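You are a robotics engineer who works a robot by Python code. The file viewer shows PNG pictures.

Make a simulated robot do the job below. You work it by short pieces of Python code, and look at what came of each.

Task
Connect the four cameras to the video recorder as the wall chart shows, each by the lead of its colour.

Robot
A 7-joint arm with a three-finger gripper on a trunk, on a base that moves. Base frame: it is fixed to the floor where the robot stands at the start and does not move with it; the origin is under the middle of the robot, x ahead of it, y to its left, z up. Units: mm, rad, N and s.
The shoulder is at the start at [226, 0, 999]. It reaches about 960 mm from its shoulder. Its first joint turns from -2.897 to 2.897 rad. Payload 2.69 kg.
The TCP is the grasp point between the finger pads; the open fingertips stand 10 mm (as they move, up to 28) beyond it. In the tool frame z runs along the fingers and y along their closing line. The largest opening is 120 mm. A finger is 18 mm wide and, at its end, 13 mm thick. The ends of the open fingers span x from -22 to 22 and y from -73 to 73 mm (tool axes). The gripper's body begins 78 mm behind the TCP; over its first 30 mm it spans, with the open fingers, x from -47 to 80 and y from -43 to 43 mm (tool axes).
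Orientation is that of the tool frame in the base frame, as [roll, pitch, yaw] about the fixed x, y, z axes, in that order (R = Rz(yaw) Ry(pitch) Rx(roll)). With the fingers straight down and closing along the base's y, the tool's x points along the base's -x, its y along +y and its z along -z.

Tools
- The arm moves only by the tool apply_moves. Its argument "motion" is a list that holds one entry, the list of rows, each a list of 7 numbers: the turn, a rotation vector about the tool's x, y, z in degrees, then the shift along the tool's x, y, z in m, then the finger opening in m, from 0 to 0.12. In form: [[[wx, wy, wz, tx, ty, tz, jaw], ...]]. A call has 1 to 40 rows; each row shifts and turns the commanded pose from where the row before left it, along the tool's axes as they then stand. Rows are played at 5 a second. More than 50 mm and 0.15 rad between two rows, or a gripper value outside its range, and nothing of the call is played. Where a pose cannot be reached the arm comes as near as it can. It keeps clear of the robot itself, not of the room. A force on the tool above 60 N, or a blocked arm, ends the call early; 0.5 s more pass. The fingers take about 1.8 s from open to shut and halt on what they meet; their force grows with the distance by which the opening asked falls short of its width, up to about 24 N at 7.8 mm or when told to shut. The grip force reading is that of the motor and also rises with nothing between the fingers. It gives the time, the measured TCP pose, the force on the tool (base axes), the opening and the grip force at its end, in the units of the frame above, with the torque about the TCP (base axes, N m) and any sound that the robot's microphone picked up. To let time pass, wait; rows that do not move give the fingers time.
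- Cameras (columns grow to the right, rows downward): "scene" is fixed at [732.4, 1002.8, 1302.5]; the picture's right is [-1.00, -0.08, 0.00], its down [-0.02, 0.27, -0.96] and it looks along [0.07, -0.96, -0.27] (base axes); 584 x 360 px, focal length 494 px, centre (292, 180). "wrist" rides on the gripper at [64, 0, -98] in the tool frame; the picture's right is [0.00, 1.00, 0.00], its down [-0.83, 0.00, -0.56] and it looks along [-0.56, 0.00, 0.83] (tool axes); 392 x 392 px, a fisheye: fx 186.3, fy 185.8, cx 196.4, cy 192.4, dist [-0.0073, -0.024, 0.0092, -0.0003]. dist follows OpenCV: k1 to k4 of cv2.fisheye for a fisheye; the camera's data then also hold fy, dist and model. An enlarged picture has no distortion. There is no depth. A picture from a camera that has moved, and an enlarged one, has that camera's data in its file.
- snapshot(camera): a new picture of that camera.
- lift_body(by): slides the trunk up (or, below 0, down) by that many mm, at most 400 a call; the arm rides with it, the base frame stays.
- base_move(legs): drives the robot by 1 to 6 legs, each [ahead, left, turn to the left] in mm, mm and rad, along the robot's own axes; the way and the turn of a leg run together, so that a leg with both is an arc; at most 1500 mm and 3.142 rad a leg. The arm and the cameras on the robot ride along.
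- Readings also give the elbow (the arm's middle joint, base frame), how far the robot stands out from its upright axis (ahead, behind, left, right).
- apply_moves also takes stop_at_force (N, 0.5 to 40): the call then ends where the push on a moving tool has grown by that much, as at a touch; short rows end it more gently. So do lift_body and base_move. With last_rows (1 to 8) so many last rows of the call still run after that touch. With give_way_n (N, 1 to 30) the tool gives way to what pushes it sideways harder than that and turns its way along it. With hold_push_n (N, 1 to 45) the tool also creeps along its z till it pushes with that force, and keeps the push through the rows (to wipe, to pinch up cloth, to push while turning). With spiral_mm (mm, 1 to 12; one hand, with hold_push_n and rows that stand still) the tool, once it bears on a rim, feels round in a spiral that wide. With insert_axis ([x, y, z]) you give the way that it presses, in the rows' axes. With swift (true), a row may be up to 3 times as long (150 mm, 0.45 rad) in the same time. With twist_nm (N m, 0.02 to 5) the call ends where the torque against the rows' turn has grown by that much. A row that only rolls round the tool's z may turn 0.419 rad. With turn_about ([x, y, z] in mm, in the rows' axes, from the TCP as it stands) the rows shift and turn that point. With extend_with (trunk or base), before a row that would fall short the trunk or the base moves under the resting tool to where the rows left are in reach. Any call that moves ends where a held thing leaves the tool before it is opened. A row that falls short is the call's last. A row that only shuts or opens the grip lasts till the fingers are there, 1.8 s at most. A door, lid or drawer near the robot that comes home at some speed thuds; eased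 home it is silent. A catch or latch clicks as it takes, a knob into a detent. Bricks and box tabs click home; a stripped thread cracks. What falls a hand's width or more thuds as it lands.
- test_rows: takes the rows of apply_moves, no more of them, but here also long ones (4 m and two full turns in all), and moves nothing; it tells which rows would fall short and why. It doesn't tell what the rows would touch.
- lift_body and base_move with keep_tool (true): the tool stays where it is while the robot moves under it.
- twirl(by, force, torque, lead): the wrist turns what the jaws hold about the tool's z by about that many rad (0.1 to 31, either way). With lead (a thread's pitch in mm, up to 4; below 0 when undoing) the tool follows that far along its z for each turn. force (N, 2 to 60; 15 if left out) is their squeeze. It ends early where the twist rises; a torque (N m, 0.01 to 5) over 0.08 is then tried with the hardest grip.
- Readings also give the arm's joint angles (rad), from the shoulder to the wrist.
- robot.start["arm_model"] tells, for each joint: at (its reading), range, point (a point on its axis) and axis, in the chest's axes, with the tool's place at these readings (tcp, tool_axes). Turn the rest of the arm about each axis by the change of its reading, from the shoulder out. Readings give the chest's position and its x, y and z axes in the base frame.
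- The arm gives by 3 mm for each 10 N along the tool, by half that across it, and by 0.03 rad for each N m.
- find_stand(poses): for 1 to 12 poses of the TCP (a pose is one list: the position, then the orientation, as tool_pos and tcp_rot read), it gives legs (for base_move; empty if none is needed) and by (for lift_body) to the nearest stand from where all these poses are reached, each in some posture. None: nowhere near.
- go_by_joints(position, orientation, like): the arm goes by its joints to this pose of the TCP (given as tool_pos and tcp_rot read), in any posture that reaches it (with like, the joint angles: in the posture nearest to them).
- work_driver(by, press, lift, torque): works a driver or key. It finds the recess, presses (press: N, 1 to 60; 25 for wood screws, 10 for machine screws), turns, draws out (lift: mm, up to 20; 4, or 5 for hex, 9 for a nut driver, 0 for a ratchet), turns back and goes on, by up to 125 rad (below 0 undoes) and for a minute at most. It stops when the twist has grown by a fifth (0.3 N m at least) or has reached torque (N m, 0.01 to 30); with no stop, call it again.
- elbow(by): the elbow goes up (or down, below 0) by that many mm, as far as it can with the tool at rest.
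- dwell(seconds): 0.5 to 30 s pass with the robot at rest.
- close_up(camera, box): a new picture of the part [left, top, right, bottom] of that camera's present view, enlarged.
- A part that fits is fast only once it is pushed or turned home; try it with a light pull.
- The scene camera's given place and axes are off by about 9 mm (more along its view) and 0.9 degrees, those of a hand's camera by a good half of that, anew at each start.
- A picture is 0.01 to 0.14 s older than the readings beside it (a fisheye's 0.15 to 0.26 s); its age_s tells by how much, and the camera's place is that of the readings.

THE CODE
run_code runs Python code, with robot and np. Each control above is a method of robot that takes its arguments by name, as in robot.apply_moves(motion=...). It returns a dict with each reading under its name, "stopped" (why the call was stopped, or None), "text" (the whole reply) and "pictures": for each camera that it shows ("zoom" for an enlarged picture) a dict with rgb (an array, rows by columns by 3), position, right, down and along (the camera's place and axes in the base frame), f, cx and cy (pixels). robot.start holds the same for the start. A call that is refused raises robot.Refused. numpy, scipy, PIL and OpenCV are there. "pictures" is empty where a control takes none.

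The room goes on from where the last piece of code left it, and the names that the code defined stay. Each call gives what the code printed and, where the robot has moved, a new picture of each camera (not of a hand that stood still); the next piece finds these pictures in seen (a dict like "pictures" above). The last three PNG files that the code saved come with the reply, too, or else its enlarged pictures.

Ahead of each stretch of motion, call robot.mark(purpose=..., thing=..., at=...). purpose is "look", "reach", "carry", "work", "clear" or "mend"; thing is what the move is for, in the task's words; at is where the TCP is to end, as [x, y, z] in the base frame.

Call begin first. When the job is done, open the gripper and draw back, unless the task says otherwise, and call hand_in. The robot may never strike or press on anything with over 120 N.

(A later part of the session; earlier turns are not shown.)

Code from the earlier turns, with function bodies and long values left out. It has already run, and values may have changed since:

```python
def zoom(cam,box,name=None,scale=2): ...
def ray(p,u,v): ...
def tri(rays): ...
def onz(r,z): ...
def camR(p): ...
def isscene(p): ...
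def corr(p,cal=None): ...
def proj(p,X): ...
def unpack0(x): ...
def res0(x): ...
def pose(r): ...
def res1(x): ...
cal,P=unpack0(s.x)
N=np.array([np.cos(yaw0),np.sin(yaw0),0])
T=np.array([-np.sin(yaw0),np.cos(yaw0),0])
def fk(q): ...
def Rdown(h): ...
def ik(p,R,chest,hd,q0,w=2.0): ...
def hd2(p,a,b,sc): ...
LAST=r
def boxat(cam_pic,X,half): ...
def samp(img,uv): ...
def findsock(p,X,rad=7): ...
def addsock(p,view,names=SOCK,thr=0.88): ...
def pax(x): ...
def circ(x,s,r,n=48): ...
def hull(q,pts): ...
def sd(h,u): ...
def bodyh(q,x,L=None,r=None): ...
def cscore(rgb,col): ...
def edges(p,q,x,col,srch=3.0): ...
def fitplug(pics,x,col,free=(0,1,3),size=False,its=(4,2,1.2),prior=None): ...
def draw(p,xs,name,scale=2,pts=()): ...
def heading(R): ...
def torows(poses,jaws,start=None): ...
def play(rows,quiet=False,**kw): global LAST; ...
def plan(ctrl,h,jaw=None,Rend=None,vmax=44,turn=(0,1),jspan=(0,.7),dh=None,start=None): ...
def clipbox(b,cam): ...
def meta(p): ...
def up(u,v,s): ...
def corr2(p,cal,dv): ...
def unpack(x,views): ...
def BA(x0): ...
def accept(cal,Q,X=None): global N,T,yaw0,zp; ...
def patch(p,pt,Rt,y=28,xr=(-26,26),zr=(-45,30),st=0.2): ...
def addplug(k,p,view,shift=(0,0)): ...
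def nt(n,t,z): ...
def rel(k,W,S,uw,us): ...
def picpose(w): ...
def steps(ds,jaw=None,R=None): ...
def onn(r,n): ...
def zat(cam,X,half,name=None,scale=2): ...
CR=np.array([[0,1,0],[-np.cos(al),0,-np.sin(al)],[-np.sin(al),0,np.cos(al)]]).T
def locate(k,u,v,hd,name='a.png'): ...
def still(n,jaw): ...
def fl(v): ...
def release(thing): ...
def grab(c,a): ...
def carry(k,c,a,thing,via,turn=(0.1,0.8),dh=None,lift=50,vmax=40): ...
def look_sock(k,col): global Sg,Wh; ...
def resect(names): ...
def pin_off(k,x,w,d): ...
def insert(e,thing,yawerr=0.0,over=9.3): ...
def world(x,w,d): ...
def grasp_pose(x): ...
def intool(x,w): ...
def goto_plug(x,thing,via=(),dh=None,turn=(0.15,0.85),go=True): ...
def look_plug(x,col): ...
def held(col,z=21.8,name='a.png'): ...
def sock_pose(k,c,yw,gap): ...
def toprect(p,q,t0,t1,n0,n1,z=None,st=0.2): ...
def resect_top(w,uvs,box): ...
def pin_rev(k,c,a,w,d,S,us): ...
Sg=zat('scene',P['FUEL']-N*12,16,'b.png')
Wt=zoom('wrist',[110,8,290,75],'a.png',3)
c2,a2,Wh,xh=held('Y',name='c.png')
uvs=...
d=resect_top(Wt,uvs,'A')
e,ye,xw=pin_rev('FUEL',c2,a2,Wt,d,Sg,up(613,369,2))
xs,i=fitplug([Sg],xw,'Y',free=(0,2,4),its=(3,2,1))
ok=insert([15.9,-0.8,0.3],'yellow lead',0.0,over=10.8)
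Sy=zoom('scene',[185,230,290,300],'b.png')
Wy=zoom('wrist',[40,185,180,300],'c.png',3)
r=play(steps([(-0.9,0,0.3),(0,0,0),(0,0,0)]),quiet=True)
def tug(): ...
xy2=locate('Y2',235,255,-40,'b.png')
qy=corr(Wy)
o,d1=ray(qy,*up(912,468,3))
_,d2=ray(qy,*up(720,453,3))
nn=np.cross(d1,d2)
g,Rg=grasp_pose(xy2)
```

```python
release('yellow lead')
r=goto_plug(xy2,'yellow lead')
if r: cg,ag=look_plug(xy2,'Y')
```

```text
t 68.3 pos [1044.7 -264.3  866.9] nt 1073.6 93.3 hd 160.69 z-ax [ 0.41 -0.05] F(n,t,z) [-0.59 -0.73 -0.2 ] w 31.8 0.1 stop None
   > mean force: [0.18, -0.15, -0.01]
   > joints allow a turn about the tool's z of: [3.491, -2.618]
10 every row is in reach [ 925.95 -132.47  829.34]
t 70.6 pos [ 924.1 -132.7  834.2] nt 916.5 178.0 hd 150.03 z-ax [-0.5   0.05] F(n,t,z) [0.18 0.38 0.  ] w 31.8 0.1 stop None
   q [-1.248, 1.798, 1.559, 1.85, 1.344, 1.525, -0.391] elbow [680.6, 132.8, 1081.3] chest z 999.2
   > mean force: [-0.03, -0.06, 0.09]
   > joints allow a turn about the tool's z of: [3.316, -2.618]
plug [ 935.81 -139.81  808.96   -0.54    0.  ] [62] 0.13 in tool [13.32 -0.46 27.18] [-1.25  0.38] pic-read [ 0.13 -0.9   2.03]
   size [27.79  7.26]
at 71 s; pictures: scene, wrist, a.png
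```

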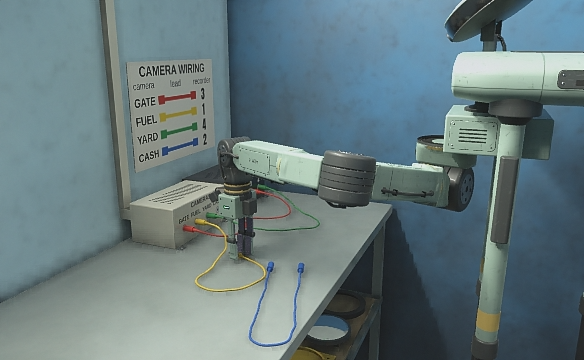

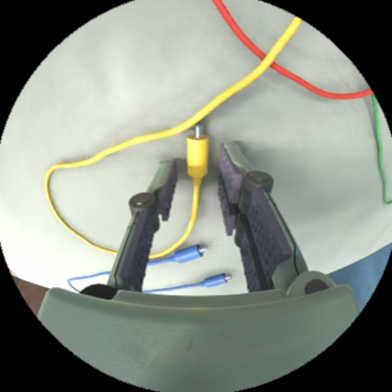

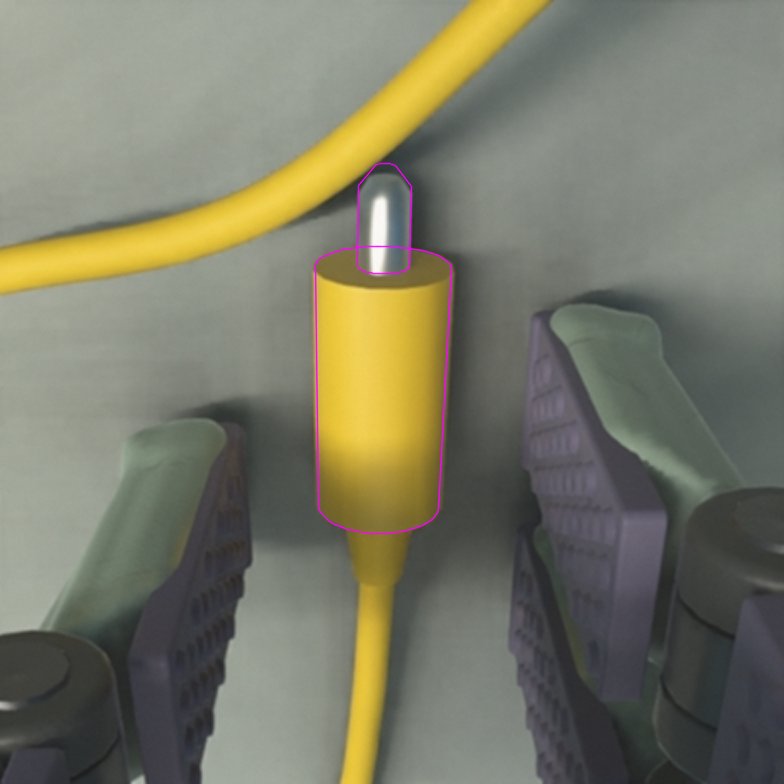

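```python
o=np.array([980.5,-583.3,963.6]);Rk=Rdown(np.radians(160.06))@CR
w3=dict(position=o,right=Rk[:,0],down=Rk[:,1],along=Rk[:,2],f=91.4,cx=195.8,cy=195.8)
X,e_=tri([ray(corr(w3),*up(337,558,3)),ray(corr(Wt),*up(843,548,3))]);print(X@N,X@T,X[2],e_)
```

```text
1038.759369724744 -65.70773164592008 806.7525113693296 [1.5763267959051297, 1.576326795904942]
at 71 s; pictures: none, as the robot has not moved
```

```python
def carry(k,c,a,thing,via,turn=(0.1,0.8),dh=None,lift=(0,0,50),vmax=40):
    tg,h=sock_pose(k,c,a,7);p,_=pose(LAST)
    rows=plan([p+nt(*lift)]+list(via(tg))+[tg],h,turn=turn,vmax=vmax,dh=dh)+still(2,0.0)
    t=robot.test_rows(motion=[rows])['text'];print(len(rows),t,tg)
    assert 'every row is in reach' in t
    robot.mark(purpose='carry',thing=thing,at=fl(tg));return play(rows)
grab(cg+[-0.1,0,0.6],ag)
c,a,_,_=held('Y',name=None)
assert 13<LAST['gripper_width']<17
carry('1',c+[-0.4,0,1],a-0.5,'yellow lead',lambda tg:[nt(915,20,898),nt(965,tg@T,tg[2]+14)],lift=(-14,0,60),turn=(0.15,0.85))
Sg=zat('scene',P['1']-N*12,16,'b.png')
Wt=zoom('wrist',[110,8,290,75],'a.png',3)
c2,a2,Wh,xh=held('Y',name='c.png')
```

```text
t 71.5 pos [ 927.6 -134.2  829.7] nt 920.3 177.7 hd 148.54 z-ax [-0.5   0.06] F(n,t,z) [-1.07 -0.58 -0.8 ] w 14.4 23.4 stop None
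   > joints allow a turn about the tool's z of: [3.316, -2.793]
held [ 9.75 -0.28 21.8 ] [0.39 0.  ] [63] 0.14 size [28.19  7.2 ]
15 every row is in reach [ 956.79 -458.94  867.31]
t 74.7 pos [ 956.3 -457.4  867.5] nt 1053.5 -118.1 hd 160.86 z-ax [ 0.22 -0.23] F(n,t,z) [-0.09 -0.03 -0.5 ] w 14.4 23.8 stop None
   q [-0.405, 1.817, 1.621, 1.29, 1.323, 1.587, -0.867] elbow [791.8, -131.2, 1085.5] chest z 999.7
   > mean force: [0.33, -0.25, -0.07]
   > joints allow a turn about the tool's z of: [3.84, -2.269]
Traceback (most recent call last):
  File "code49", line 14, in <module>
    c2,a2,Wh,xh=held('Y',name='c.png')
                ~~~~^^^^^^^^^^^^^^^^^^
  File "code36", line 26, in held
    print('held',c,a,i['n'],i['med'],'size',fitplug([w],x,col,size=True,its=(1.2,1))[1]['sz'])
                                            ~~~~~~~^^^^^^^^^^^^^^^^^^^^^^^^^^^^^^^^^
  File "code10", line 73, in fitplug
    s=least_squares(f,np.r_[x[free],sz] if size else x[free],loss='cauchy',f_scale=0.25*srch,x_scale=np.r_[np.array([1,1,1,.05,.05])[free],[1,1] if size else []])
  File "code10", line 72, in f
    return np.concatenate(rs)
           ~~~~~~~~~~~~~~^^^^
ValueError: need at least one array to concatenate
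at 75 s; pictures: scene, wrist, b.png, a.png
```

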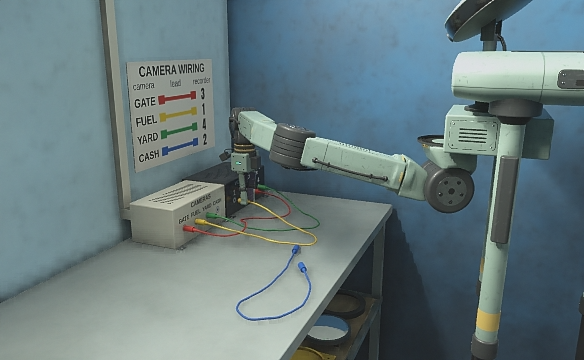

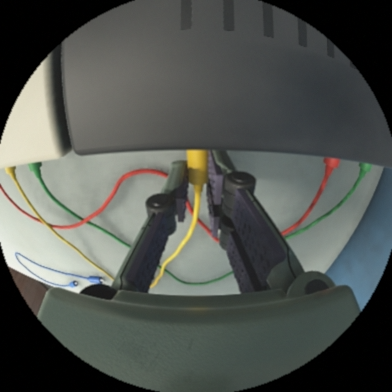

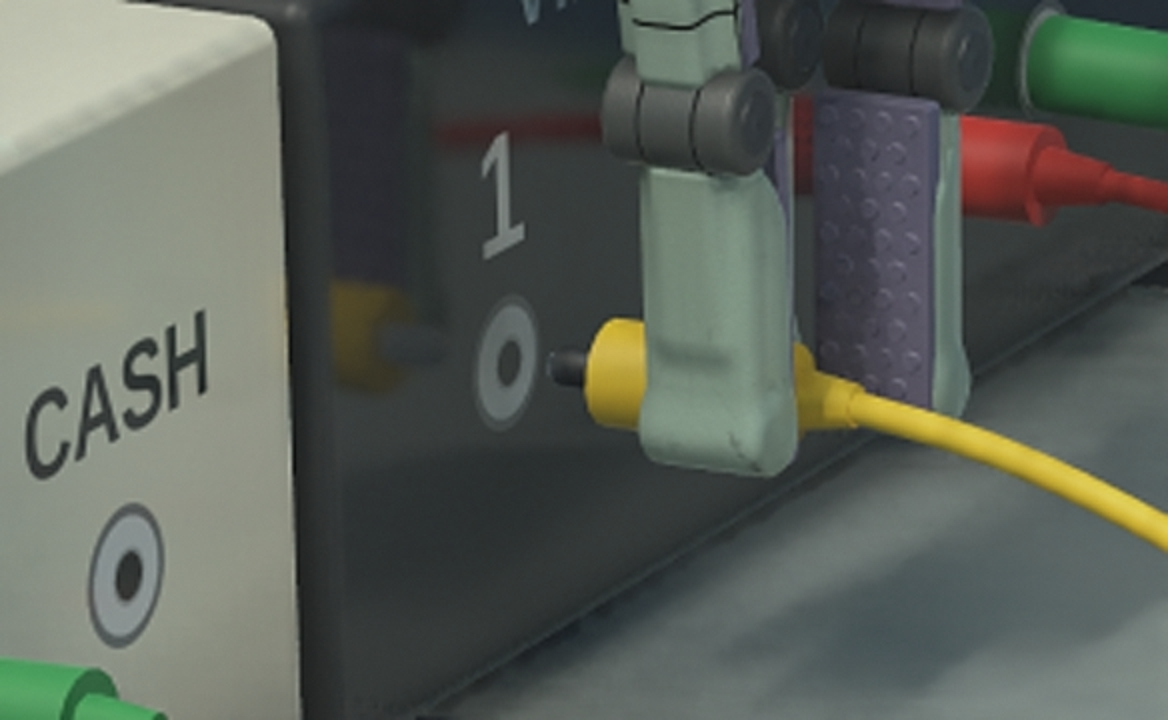

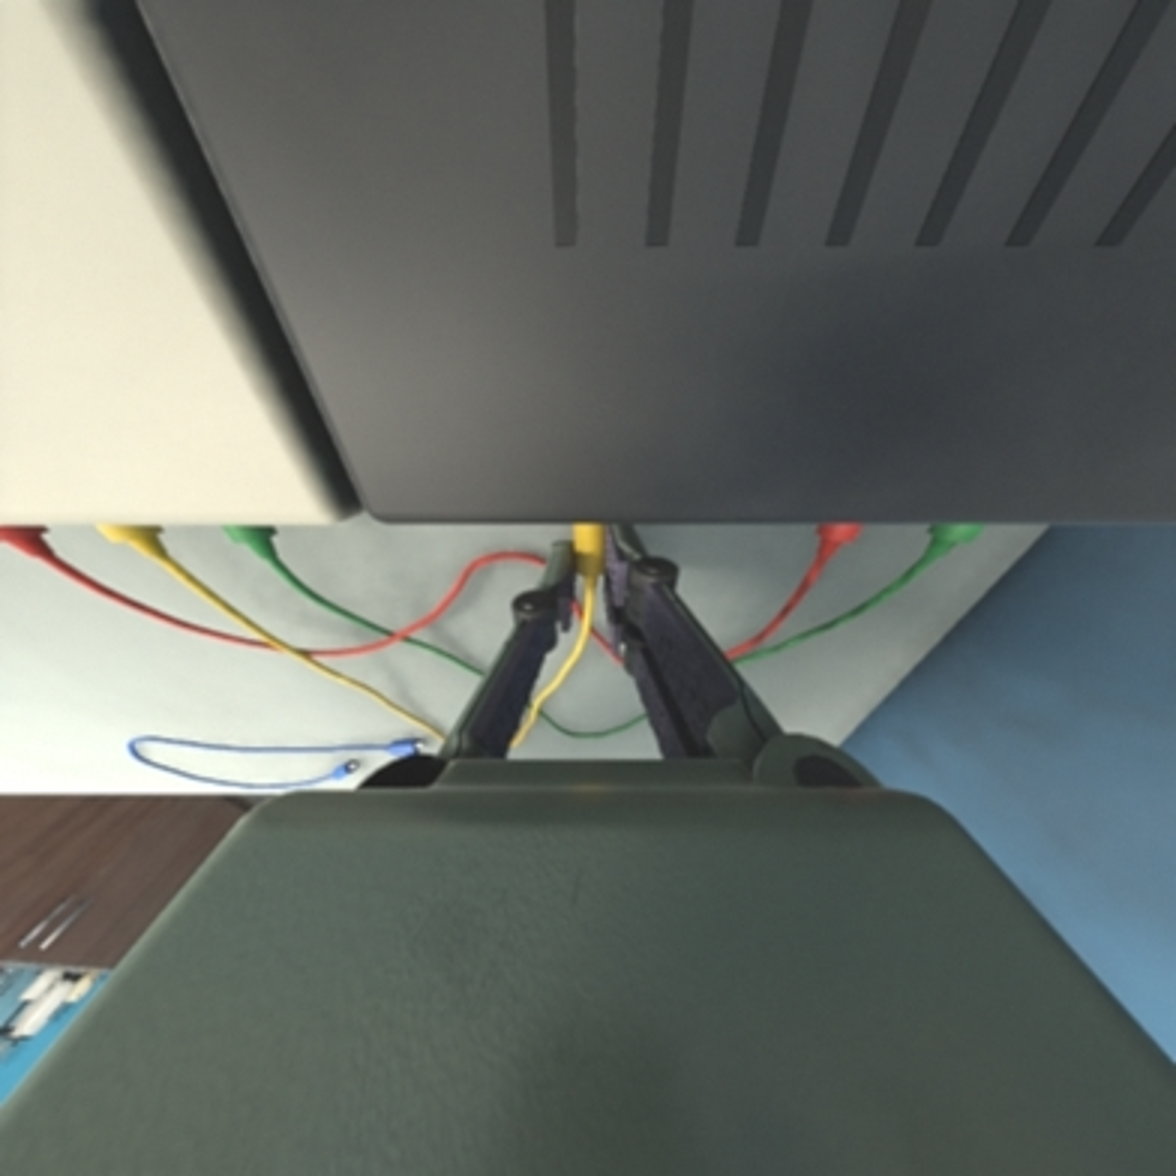

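```python
def held2(col,c,a,name='c.png'):
    w=zoom('wrist',[150,110,250,210]);p,R=picpose(w)
    x=np.r_[p+R@c,heading(R)+np.pi+np.radians(a),np.arcsin(R[2,0])]
    x,i=fitplug([w],x,col,its=(1.2,1),prior=np.array([1,1,1,.02,.02]));c,a=intool(x,w)
    print('held',c,a,i['n'],i['med']);draw(w,[x],name,2);return c,a[0]
c2,a2=held2('Y',c,a)
uvs=np.array([up(*u,3) for u in [(566,247),(657,247),(747,246),(837,246),(927,246),(1017,246),(1107,246)]])
d=resect_top(Wt,uvs,'B')
e,ye,xw=pin_rev('1',c2,a2,Wt,d,Sg,up(565,367,2))
xs,i=fitplug([Sg],xw,'Y',free=(0,2,4),its=(3,2,1));print(xs-xw,i)
draw(Sg,[xw],'a.png')
```

```text
held [ 9.68 -0.42 21.8 ] [1.24 0.  ] [46] 0.07
idx resid [-0.07 -0.1  -0.12 -0.15 -0.17 -0.2  -0.22]
resect [-0.72  1.26 -1.37 -0.    0.01 -0.01] 0.5013647725868491
wrist only [11.06 -2.57 -0.85] yaw err 361.53749929924896
with scene [10.3  -2.57 -1.35] 0.9734914898872375 [-0.25 -0.32]
[ 0.79  0.    0.6   0.   -0.  ] {'n': [28], 'med': 0.07, 'sz': [28.0, 7.12], 'deg': array([342.37,   0.04])}
at 75 s; pictures: c.png, a.png
```

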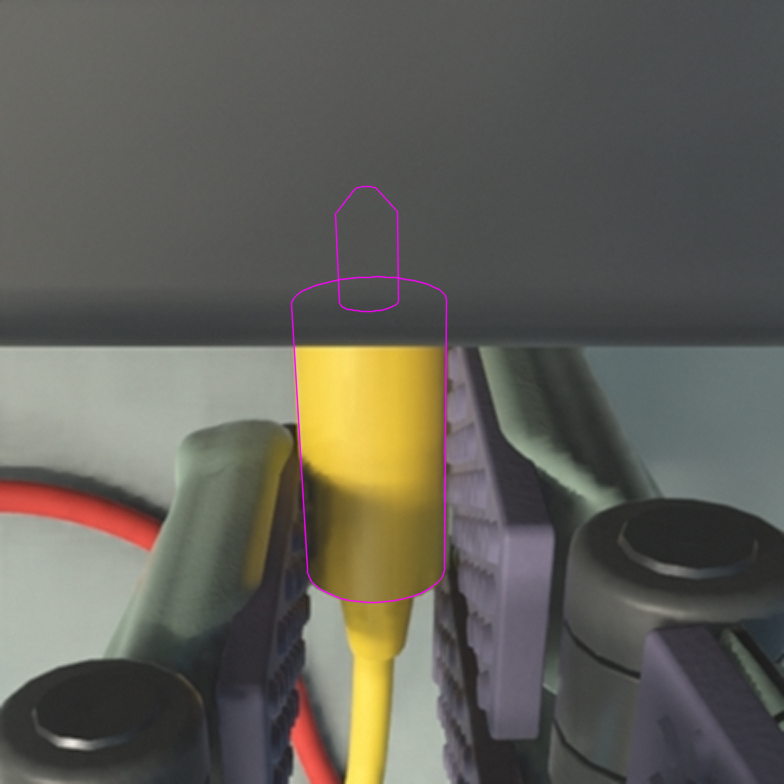

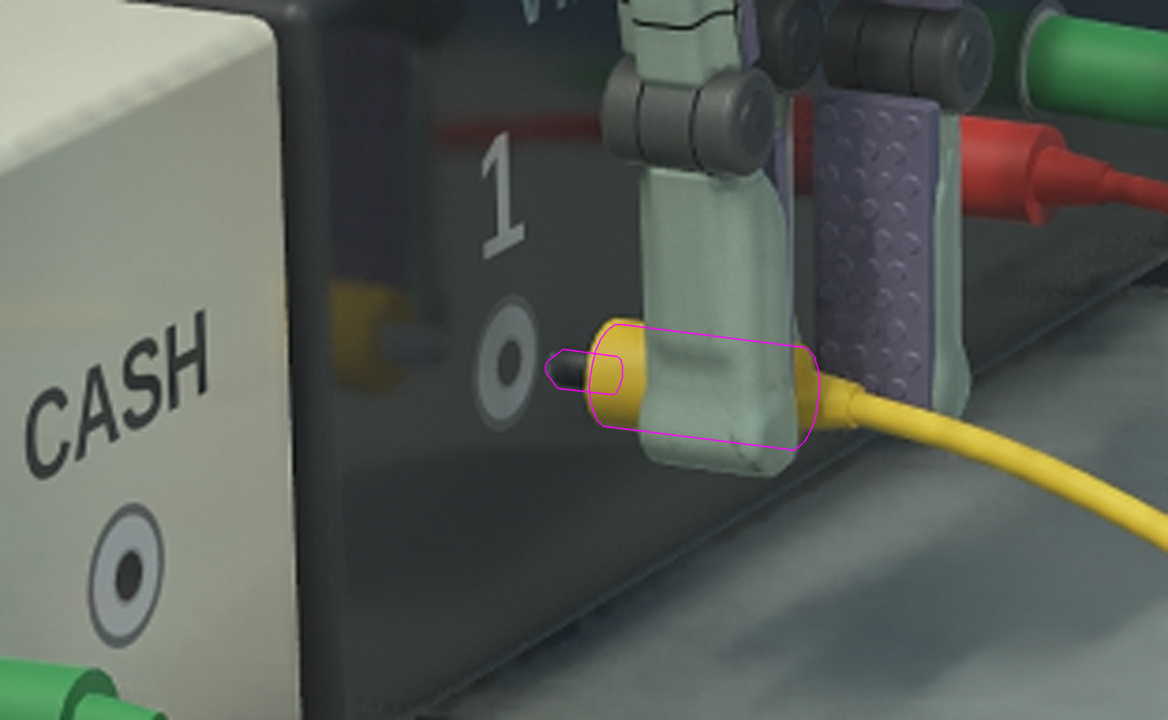

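```python
ok=insert([10.2,-2.1,-1.2],'yellow lead',1.2,over=10.8)
if ok: tug()
Si=zat('scene',P['1']-N*12,16,'a.png')
xb1=locate('B1',296,249,-100,'b.png');xb2=locate('B2',302,267.5,-70,'c.png')
```

```text
t 76.9 pos [ 971.6 -465.5  866.1] nt 1070.6 -120.8 hd 159.77 z-ax [-0.36  0.17] F(n,t,z) [-12.21   2.85  -0.9 ] w 14.4 24.1 stop None
   > joints allow a turn about the tool's z of: [3.665, -2.269]
   > heard: snap
t 77.8 pos [ 971.3 -465.4  865.7] nt 1070.2 -120.8 hd 159.95 z-ax [ 0.28 -0.07] F(n,t,z) [ 2.05  0.18 -1.4 ] w 14.4 23.9 stop None
   > mean force: [1.49, 0.22, -0.19]
   > joints allow a turn about the tool's z of: [3.665, -2.269]
back 6.20477582278882 pull 1.3352251255659042 0.6969030521223991 -0.19
B1 [ 787.3  -182.56  807.54   -1.73    0.  ] {'n': [67], 'med': 0.14, 'sz': [28.0, 7.12], 'deg': array([-99.23,   0.  ])} 804 86
B2 [766.15 -75.72 807.54  -1.28   0.  ] {'n': [66], 'med': 0.1, 'sz': [28.0, 7.12], 'deg': array([-73.3,   0. ])} 749 180
at 78 s; pictures: scene, wrist, a.png, b.png, c.png
```

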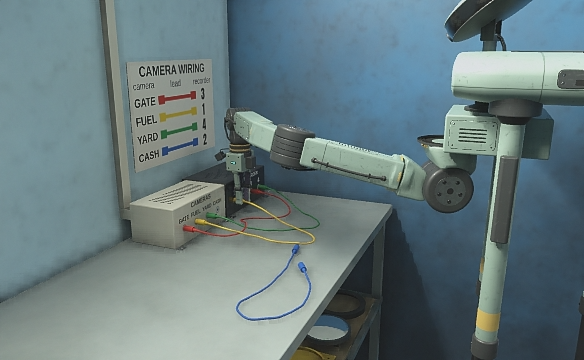

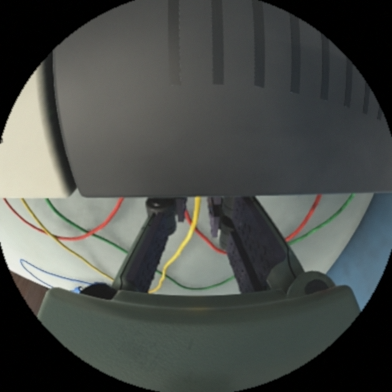

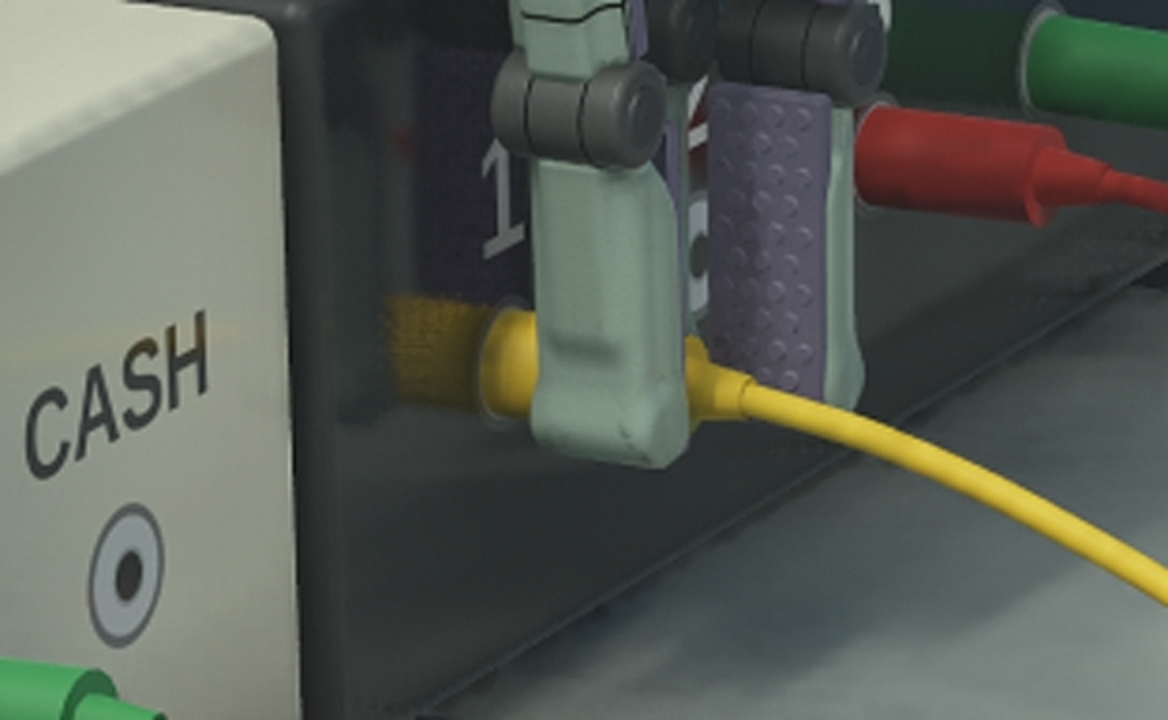

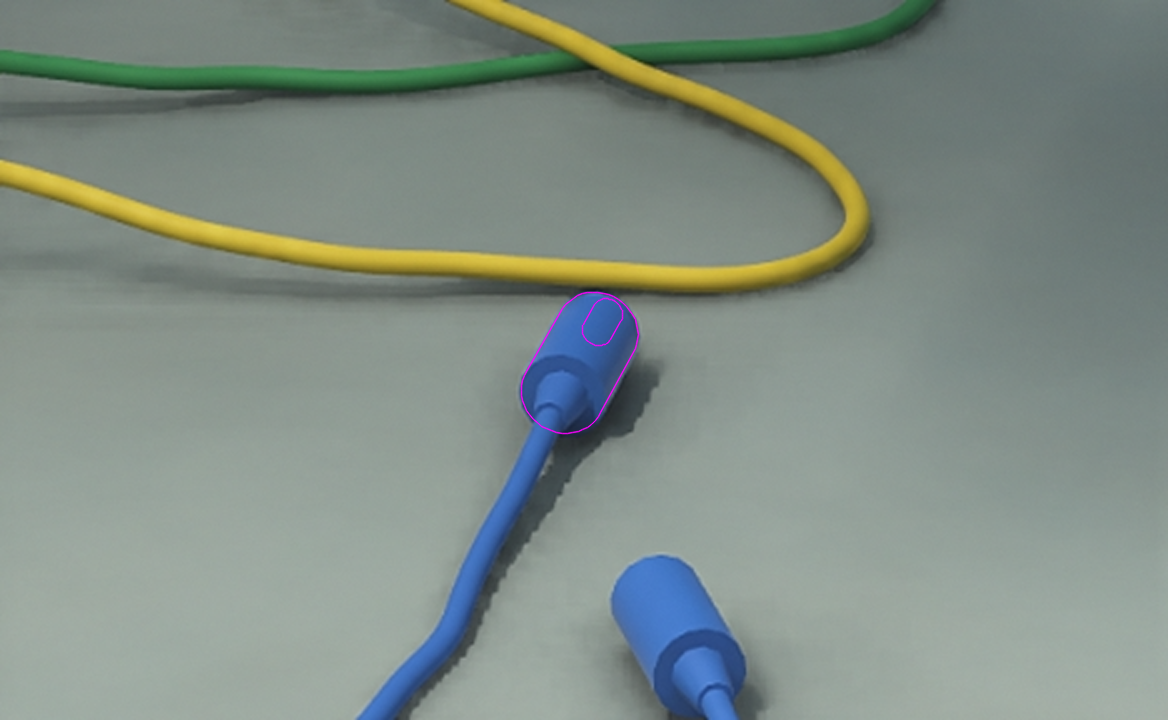

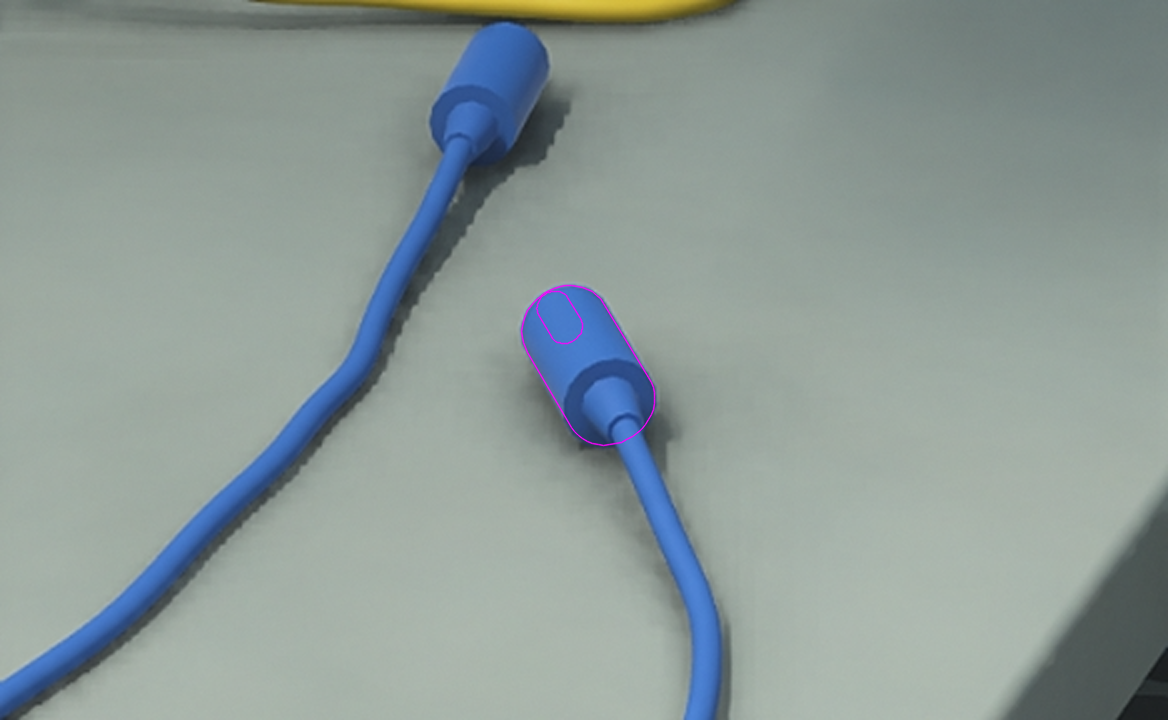

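```python
r=play(steps([(-0.8,0,0),(0,0,0),(0,0,0)]),quiet=True);pl=np.array(r['mean force'])@N;print('pull',pl)
def tug():
    F=np.array(LAST['wrist_force']);back=float(np.clip((-F@N+3.5)/2.3,2,7.5))
    r=play(steps([(-back/2,0,0),(-back/2,0,0),(0,0,0),(0,0,0)]),quiet=True);F=np.array(r['mean force']);print('back',back,'pull',F@N,F@T,F[2])
    return F@N
assert pl>2.3
release('yellow lead')
r=goto_plug(xb1,'blue lead')
if r: cg,ag=look_plug(xb1,'B')
```

```text
t 78.5 pos [ 971.2 -465.4  865.6] nt 1070.2 -120.8 hd 159.95 z-ax [ 0.52 -0.09] F(n,t,z) [ 4.96  0.66 -1.8 ] w 14.4 23.5 stop None
   > mean force: [5.25, -0.39, -1.99]
   > joints allow a turn about the tool's z of: [3.665, -2.269]
pull 5.087119073288705
t 79.7 pos [ 972.3 -465.3  865.7] nt 1071.2 -120.4 hd 159.95 z-ax [ 0.41 -0.05] F(n,t,z) [-0.67  0.09 -0.1 ] w 31.9 0.1 stop None
   > mean force: [0.37, 0.18, -0.06]
   > joints allow a turn about the tool's z of: [3.665, -2.269]
17 every row is in reach [ 788.74 -173.06  829.34]
t 83.2 pos [ 787.8 -171.7  835.9] nt 800.5 96.4 hd 80.65 z-ax [-0.23 -0.14] F(n,t,z) [ 0.09  0.35 -0.6 ] w 31.9 0.0 stop None
   q [-1.36, 1.679, 1.401, 2.307, 1.375, 1.62, 0.454] elbow [650.6, 163.5, 1044.5] chest z 1000.6
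   > mean force: [0.27, -0.27, -0.39]
   > joints allow a turn about the tool's z of: [2.443, -2.967]
plug [ 788.54 -180.76  807.72   -1.73    0.  ] [63] 0.09 in tool [ 8.77 -1.34 28.47] [-0.06 -0.23] pic-read [ 0.84 -0.08  0.25]
   size [28.24  7.22]
at 83 s; pictures: scene, wrist, a.png
```

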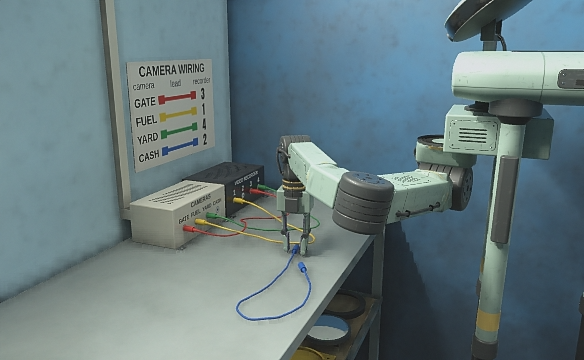

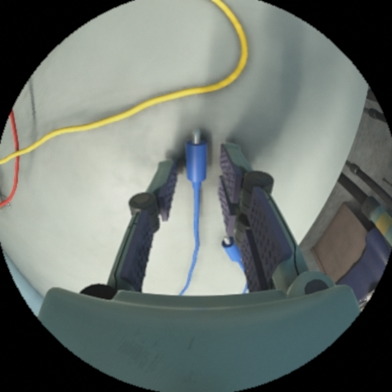

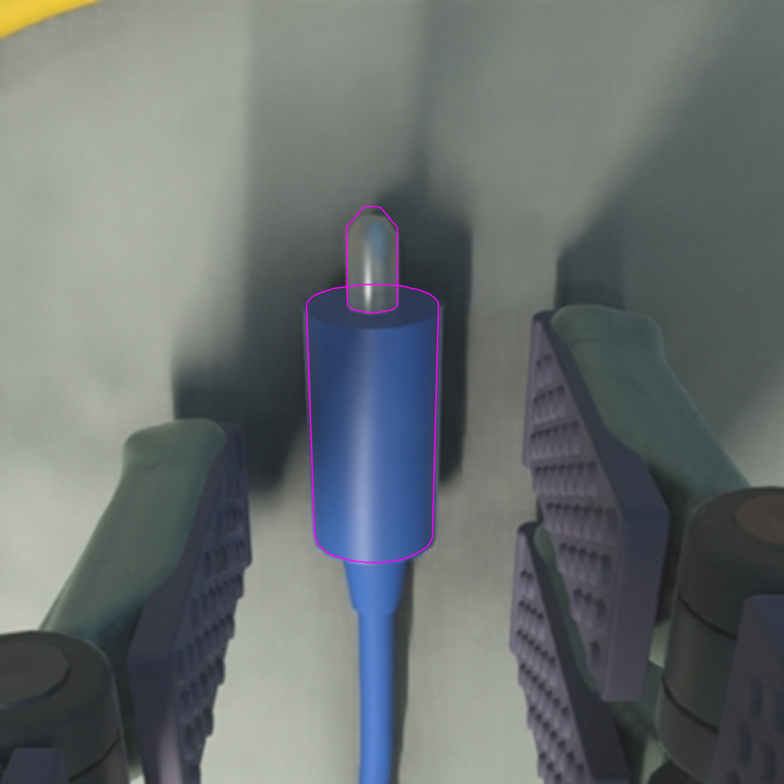

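```python
grab(cg+[0.1,0,-0.2],ag)
c,a,_,_=held('B',name=None)
assert 13<LAST['gripper_width']<17
carry('CASH',c+[-0.2,0,0.5],a,'blue lead',lambda tg:[nt(870,15,895),nt(985,tg@T,tg[2]+20)],lift=(0,0,55),turn=(0.1,0.8))
Sg=zat('scene',P['CASH']-N*12,16,'b.png')
Wt=zoom('wrist',[110,8,290,75],'a.png',3)
c2,a2=held2('B',c,a)
```

```text
t 84.1 pos [ 789.7 -171.   829.8] nt 802.1 97.7 hd 80.65 z-ax [-0.23 -0.14] F(n,t,z) [ 0.67 -0.72 -0.4 ] w 14.8 23.7 stop None
   > joints allow a turn about the tool's z of: [2.443, -3.316]
held [11.07 -0.18 21.81] [0.75 0.  ] [63] 0.07 size [27.93  7.08]
17 every row is in reach [ 988.65 -362.36  866.82]
t 87.6 pos [ 986.4 -363.9  862.1] nt 1051.2 -20.0 hd 159.89 z-ax [-0.02  0.29] F(n,t,z) [-0.41  0.28  0.8 ] w 14.8 24.2 stop None
   q [-0.599, 1.861, 1.669, 1.367, 1.271, 1.541, -0.717] elbow [785.7, -69.3, 1099.6] chest z 1000.6
   > mean force: [0.45, -0.09, -0.13]
   > joints allow a turn about the tool's z of: [3.665, -2.443]
held [11.06 -0.33 21.81] [ 0.64 -0.  ] [34] 0.05
at 88 s; pictures: scene, wrist, b.png, a.png, c.png
```

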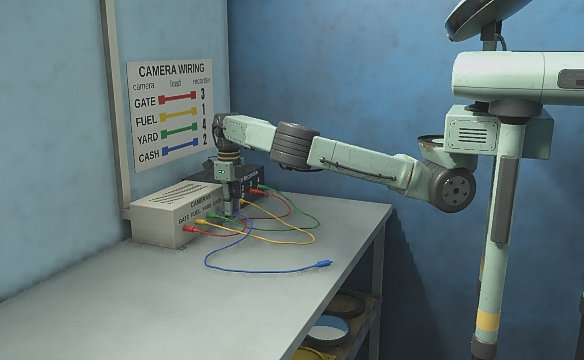

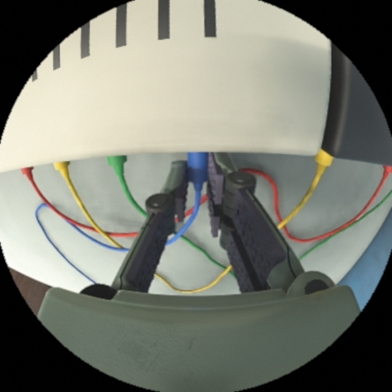

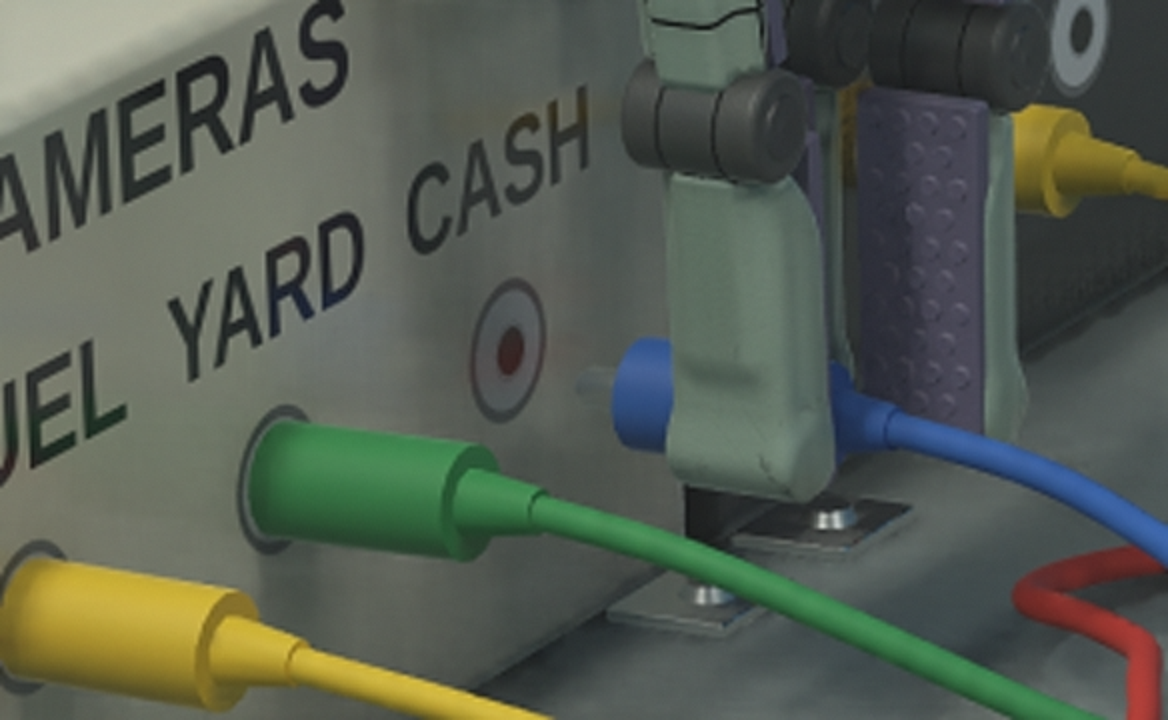

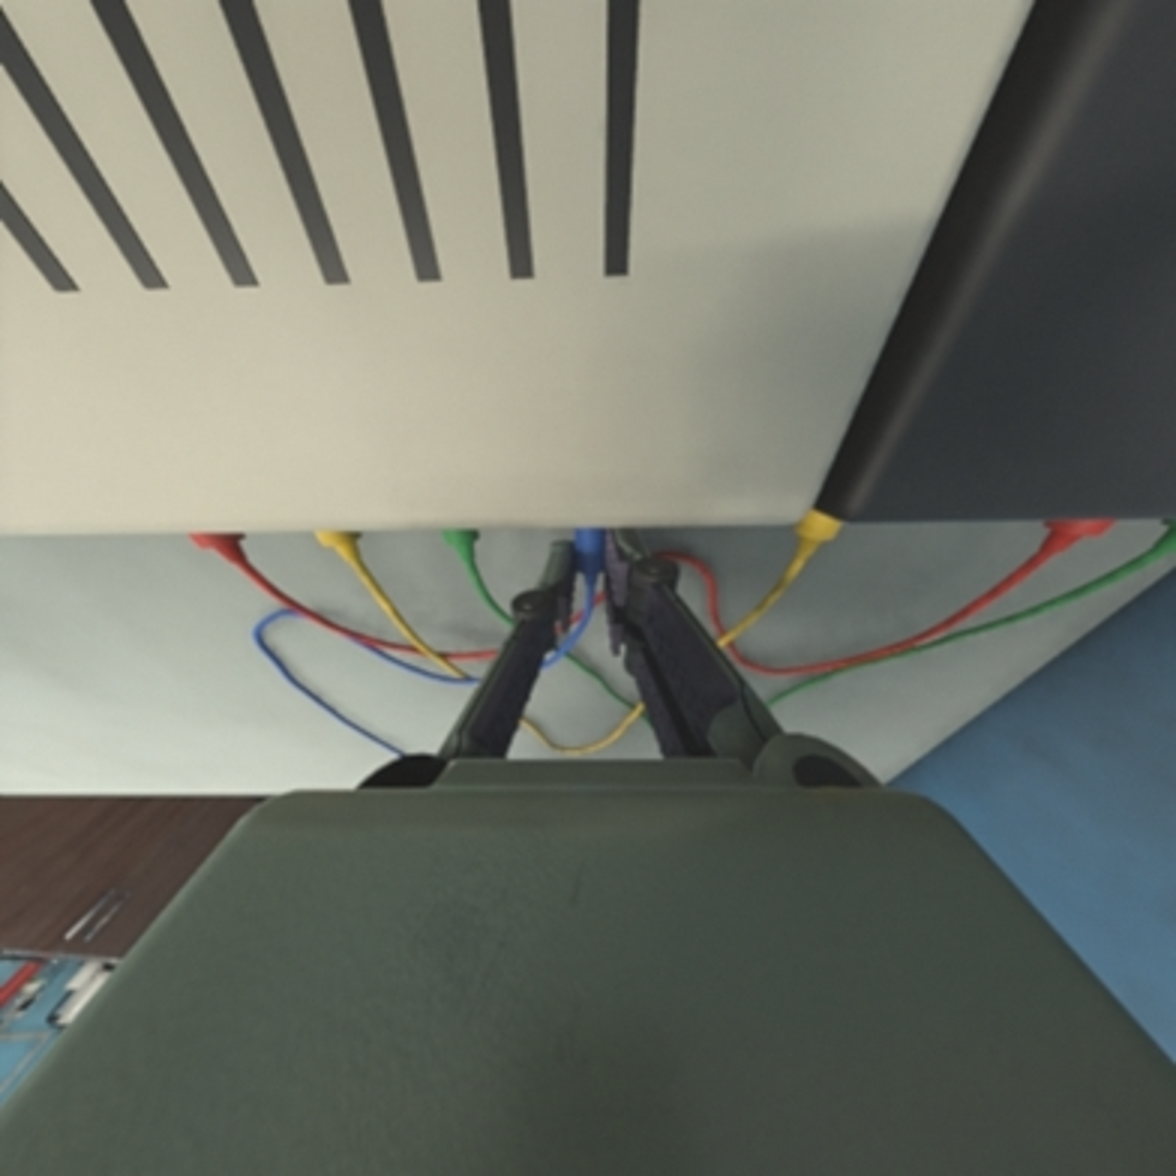

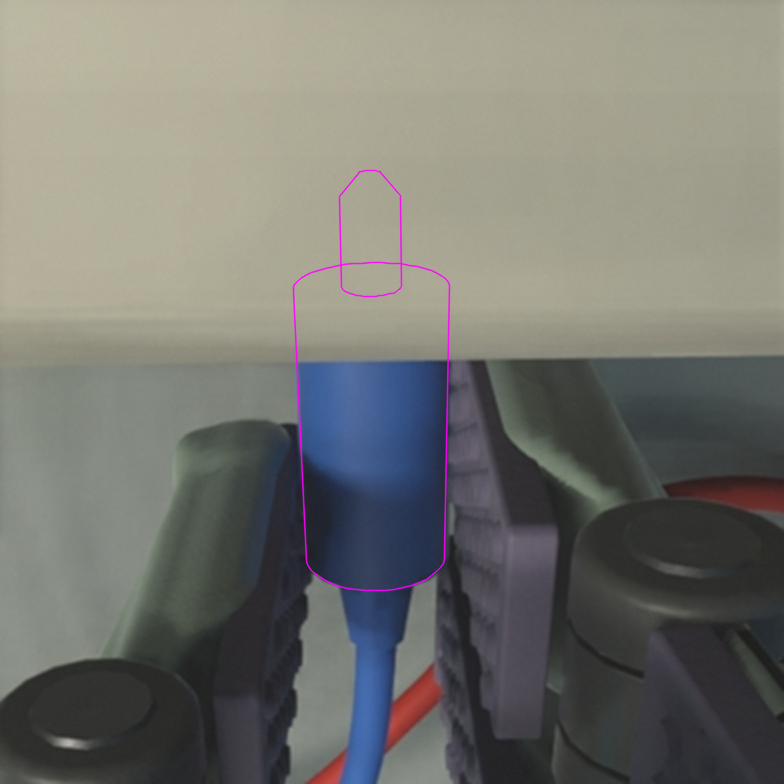

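```python
uvs=np.array([up(*u,3) for u in [(67,291),(156,289),(246,287),(338,284),(429,281),(522,278),(616,276)]])
d=resect_top(Wt,uvs,'A')
e,ye,xw=pin_rev('CASH',c2,a2,Wt,d,Sg,up(595,385,2))
xs,i=fitplug([Sg],xw,'B',free=(0,2,4),its=(3,2,1));print(xs-xw,i)
draw(Sg,[xw],'a.png')
```

```text
idx resid [0.17 0.16 0.14 0.1  0.09 0.07 0.04]
resect [-1.38 -0.12 -1.08 -0.06  0.03  0.16] 0.8223604225433216
wrist only [10.77  1.81  3.15] yaw err 359.9943913763097
with scene [11.48  1.81  3.77] 0.9728875756263733 [-0.21 -0.24]
[-0.6   0.   -0.88  0.   -0.01] {'n': [26], 'med': 0.04, 'sz': [28.0, 7.12], 'deg': array([340.83,  -0.86])}
at 88 s; pictures: a.png
```

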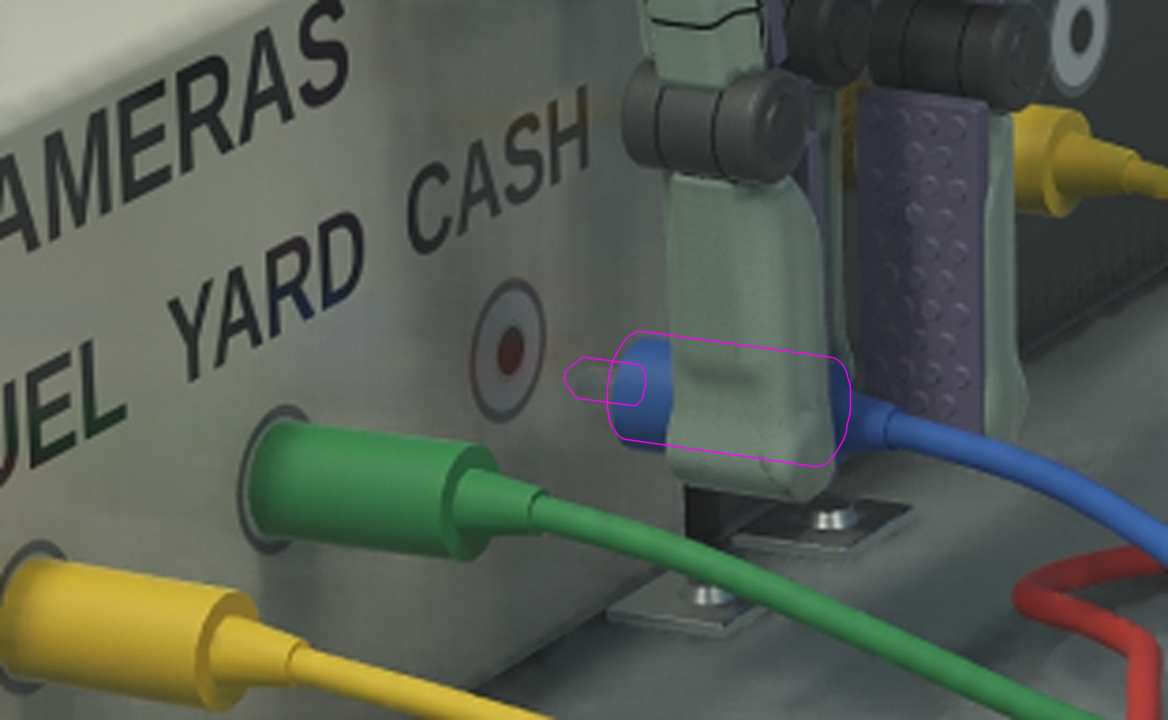

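```python
ok=insert([11.3,2.25,3.9],'blue lead',0.0,over=10.8)
if ok: tug()
Si=zat('scene',P['CASH']-N*12,16,'a.png')
Sb=zoom('scene',[190,190,360,295],'b.png')
```

```text
t 90.0 pos [1005.2 -369.   867. ] nt 1070.6 -18.6 hd 159.66 z-ax [-0.65  0.4 ] F(n,t,z) [-11.41  -0.37  -1.  ] w 14.8 23.9 stop None
   > joints allow a turn about the tool's z of: [3.665, -2.443]
   > heard: snap
t 91.0 pos [1004.8 -368.8  866.5] nt 1070.2 -18.5 hd 159.66 z-ax [0.29 0.11] F(n,t,z) [ 7.43 -2.18 -3.1 ] w 14.8 23.8 stop None
   > mean force: [6.1, -4.58, -3.18]
   > joints allow a turn about the tool's z of: [3.665, -2.443]
back 6.483517599531225 pull 7.2653903610272135 -2.323898212463888 -3.18
at 91 s; pictures: scene, wrist, a.png, b.png
```

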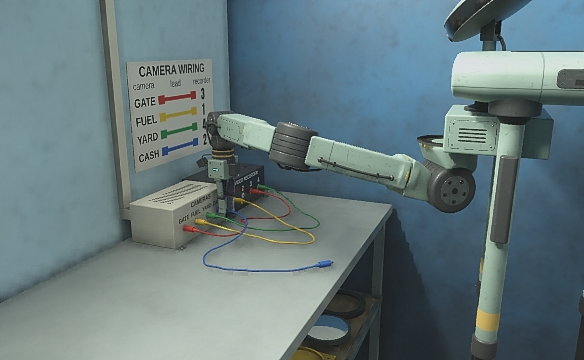

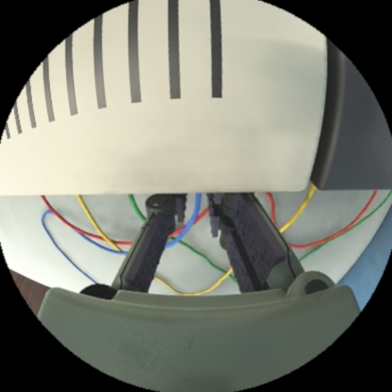

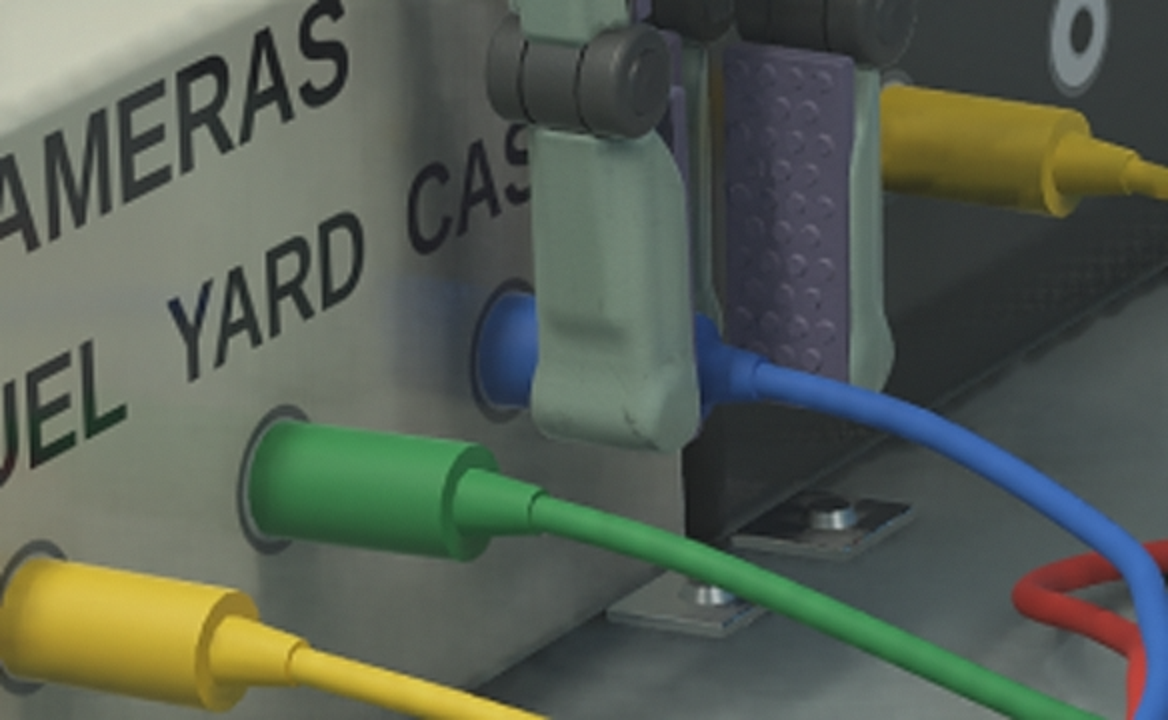

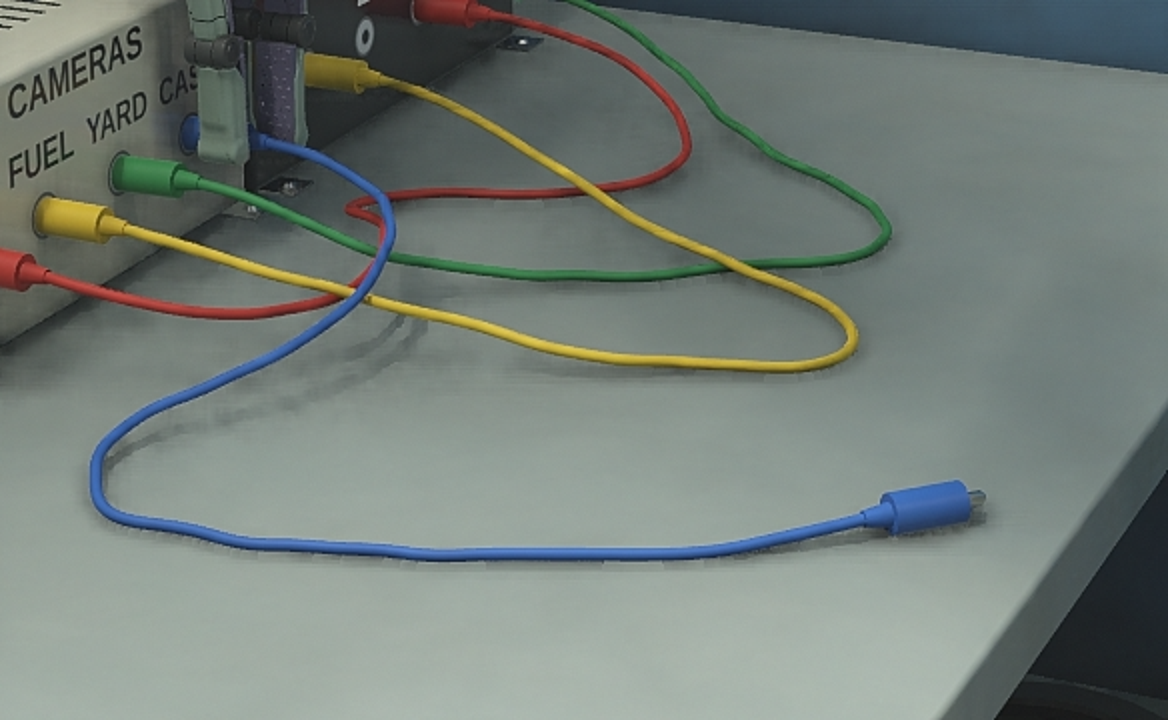

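```python
xb2=locate('B2',324.8,263.7,-150,'b.png')
p,R=pose(LAST);robot.mark(purpose='clear',thing='blue lead',at=fl(p))
play(steps([(1.0,-0.3,-0.3)],jaw=0.032)+still(3,0.032),quiet=True)
assert LAST['gripper_width']>29
r=goto_plug(xb2,'blue lead')
if r: cg,ag=look_plug(xb2,'B')
```

```text
B2 [713.58 -96.98 807.54  -2.68   0.  ] {'n': [69], 'med': 0.19, 'sz': [28.0, 7.12], 'deg': array([-153.78,    0.  ])} 706 143
t 92.3 pos [1004.3 -368.3  867.9] nt 1069.5 -18.2 hd 159.66 z-ax [-0.32 -0.04] F(n,t,z) [ 0.41 -0.28 -0.1 ] w 31.8 0.1 stop None
   > mean force: [0.09, 0.12, 0.11]
   > joints allow a turn about the tool's z of: [3.665, -2.443]
24 every row is in reach [722.15 -92.65 829.34]
t 97.1 pos [721.3 -93.6 835. ] nt 712.1 148.4 hd 26.91 z-ax [0.32 0.13] F(n,t,z) [-0.07  0.19  0.4 ] w 31.8 0.0 stop None
   q [-1.695, 1.607, 1.328, 2.513, 1.356, 1.682, 1.52] elbow [546.0, 218.3, 1022.9] chest z 999.0
   > mean force: [-0.05, 0.23, -0.05]
   > joints allow a turn about the tool's z of: [1.396, -2.967]
plug [714.37 -98.62 808.27  -2.68   0.  ] [63] 0.09 in tool [ 9.88  1.08 27.7 ] [-0.6   0.39] pic-read [ 2.17 -1.54  1.04]
   size [27.75  7.22]
at 97 s; pictures: scene, wrist, b.png, a.png
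```

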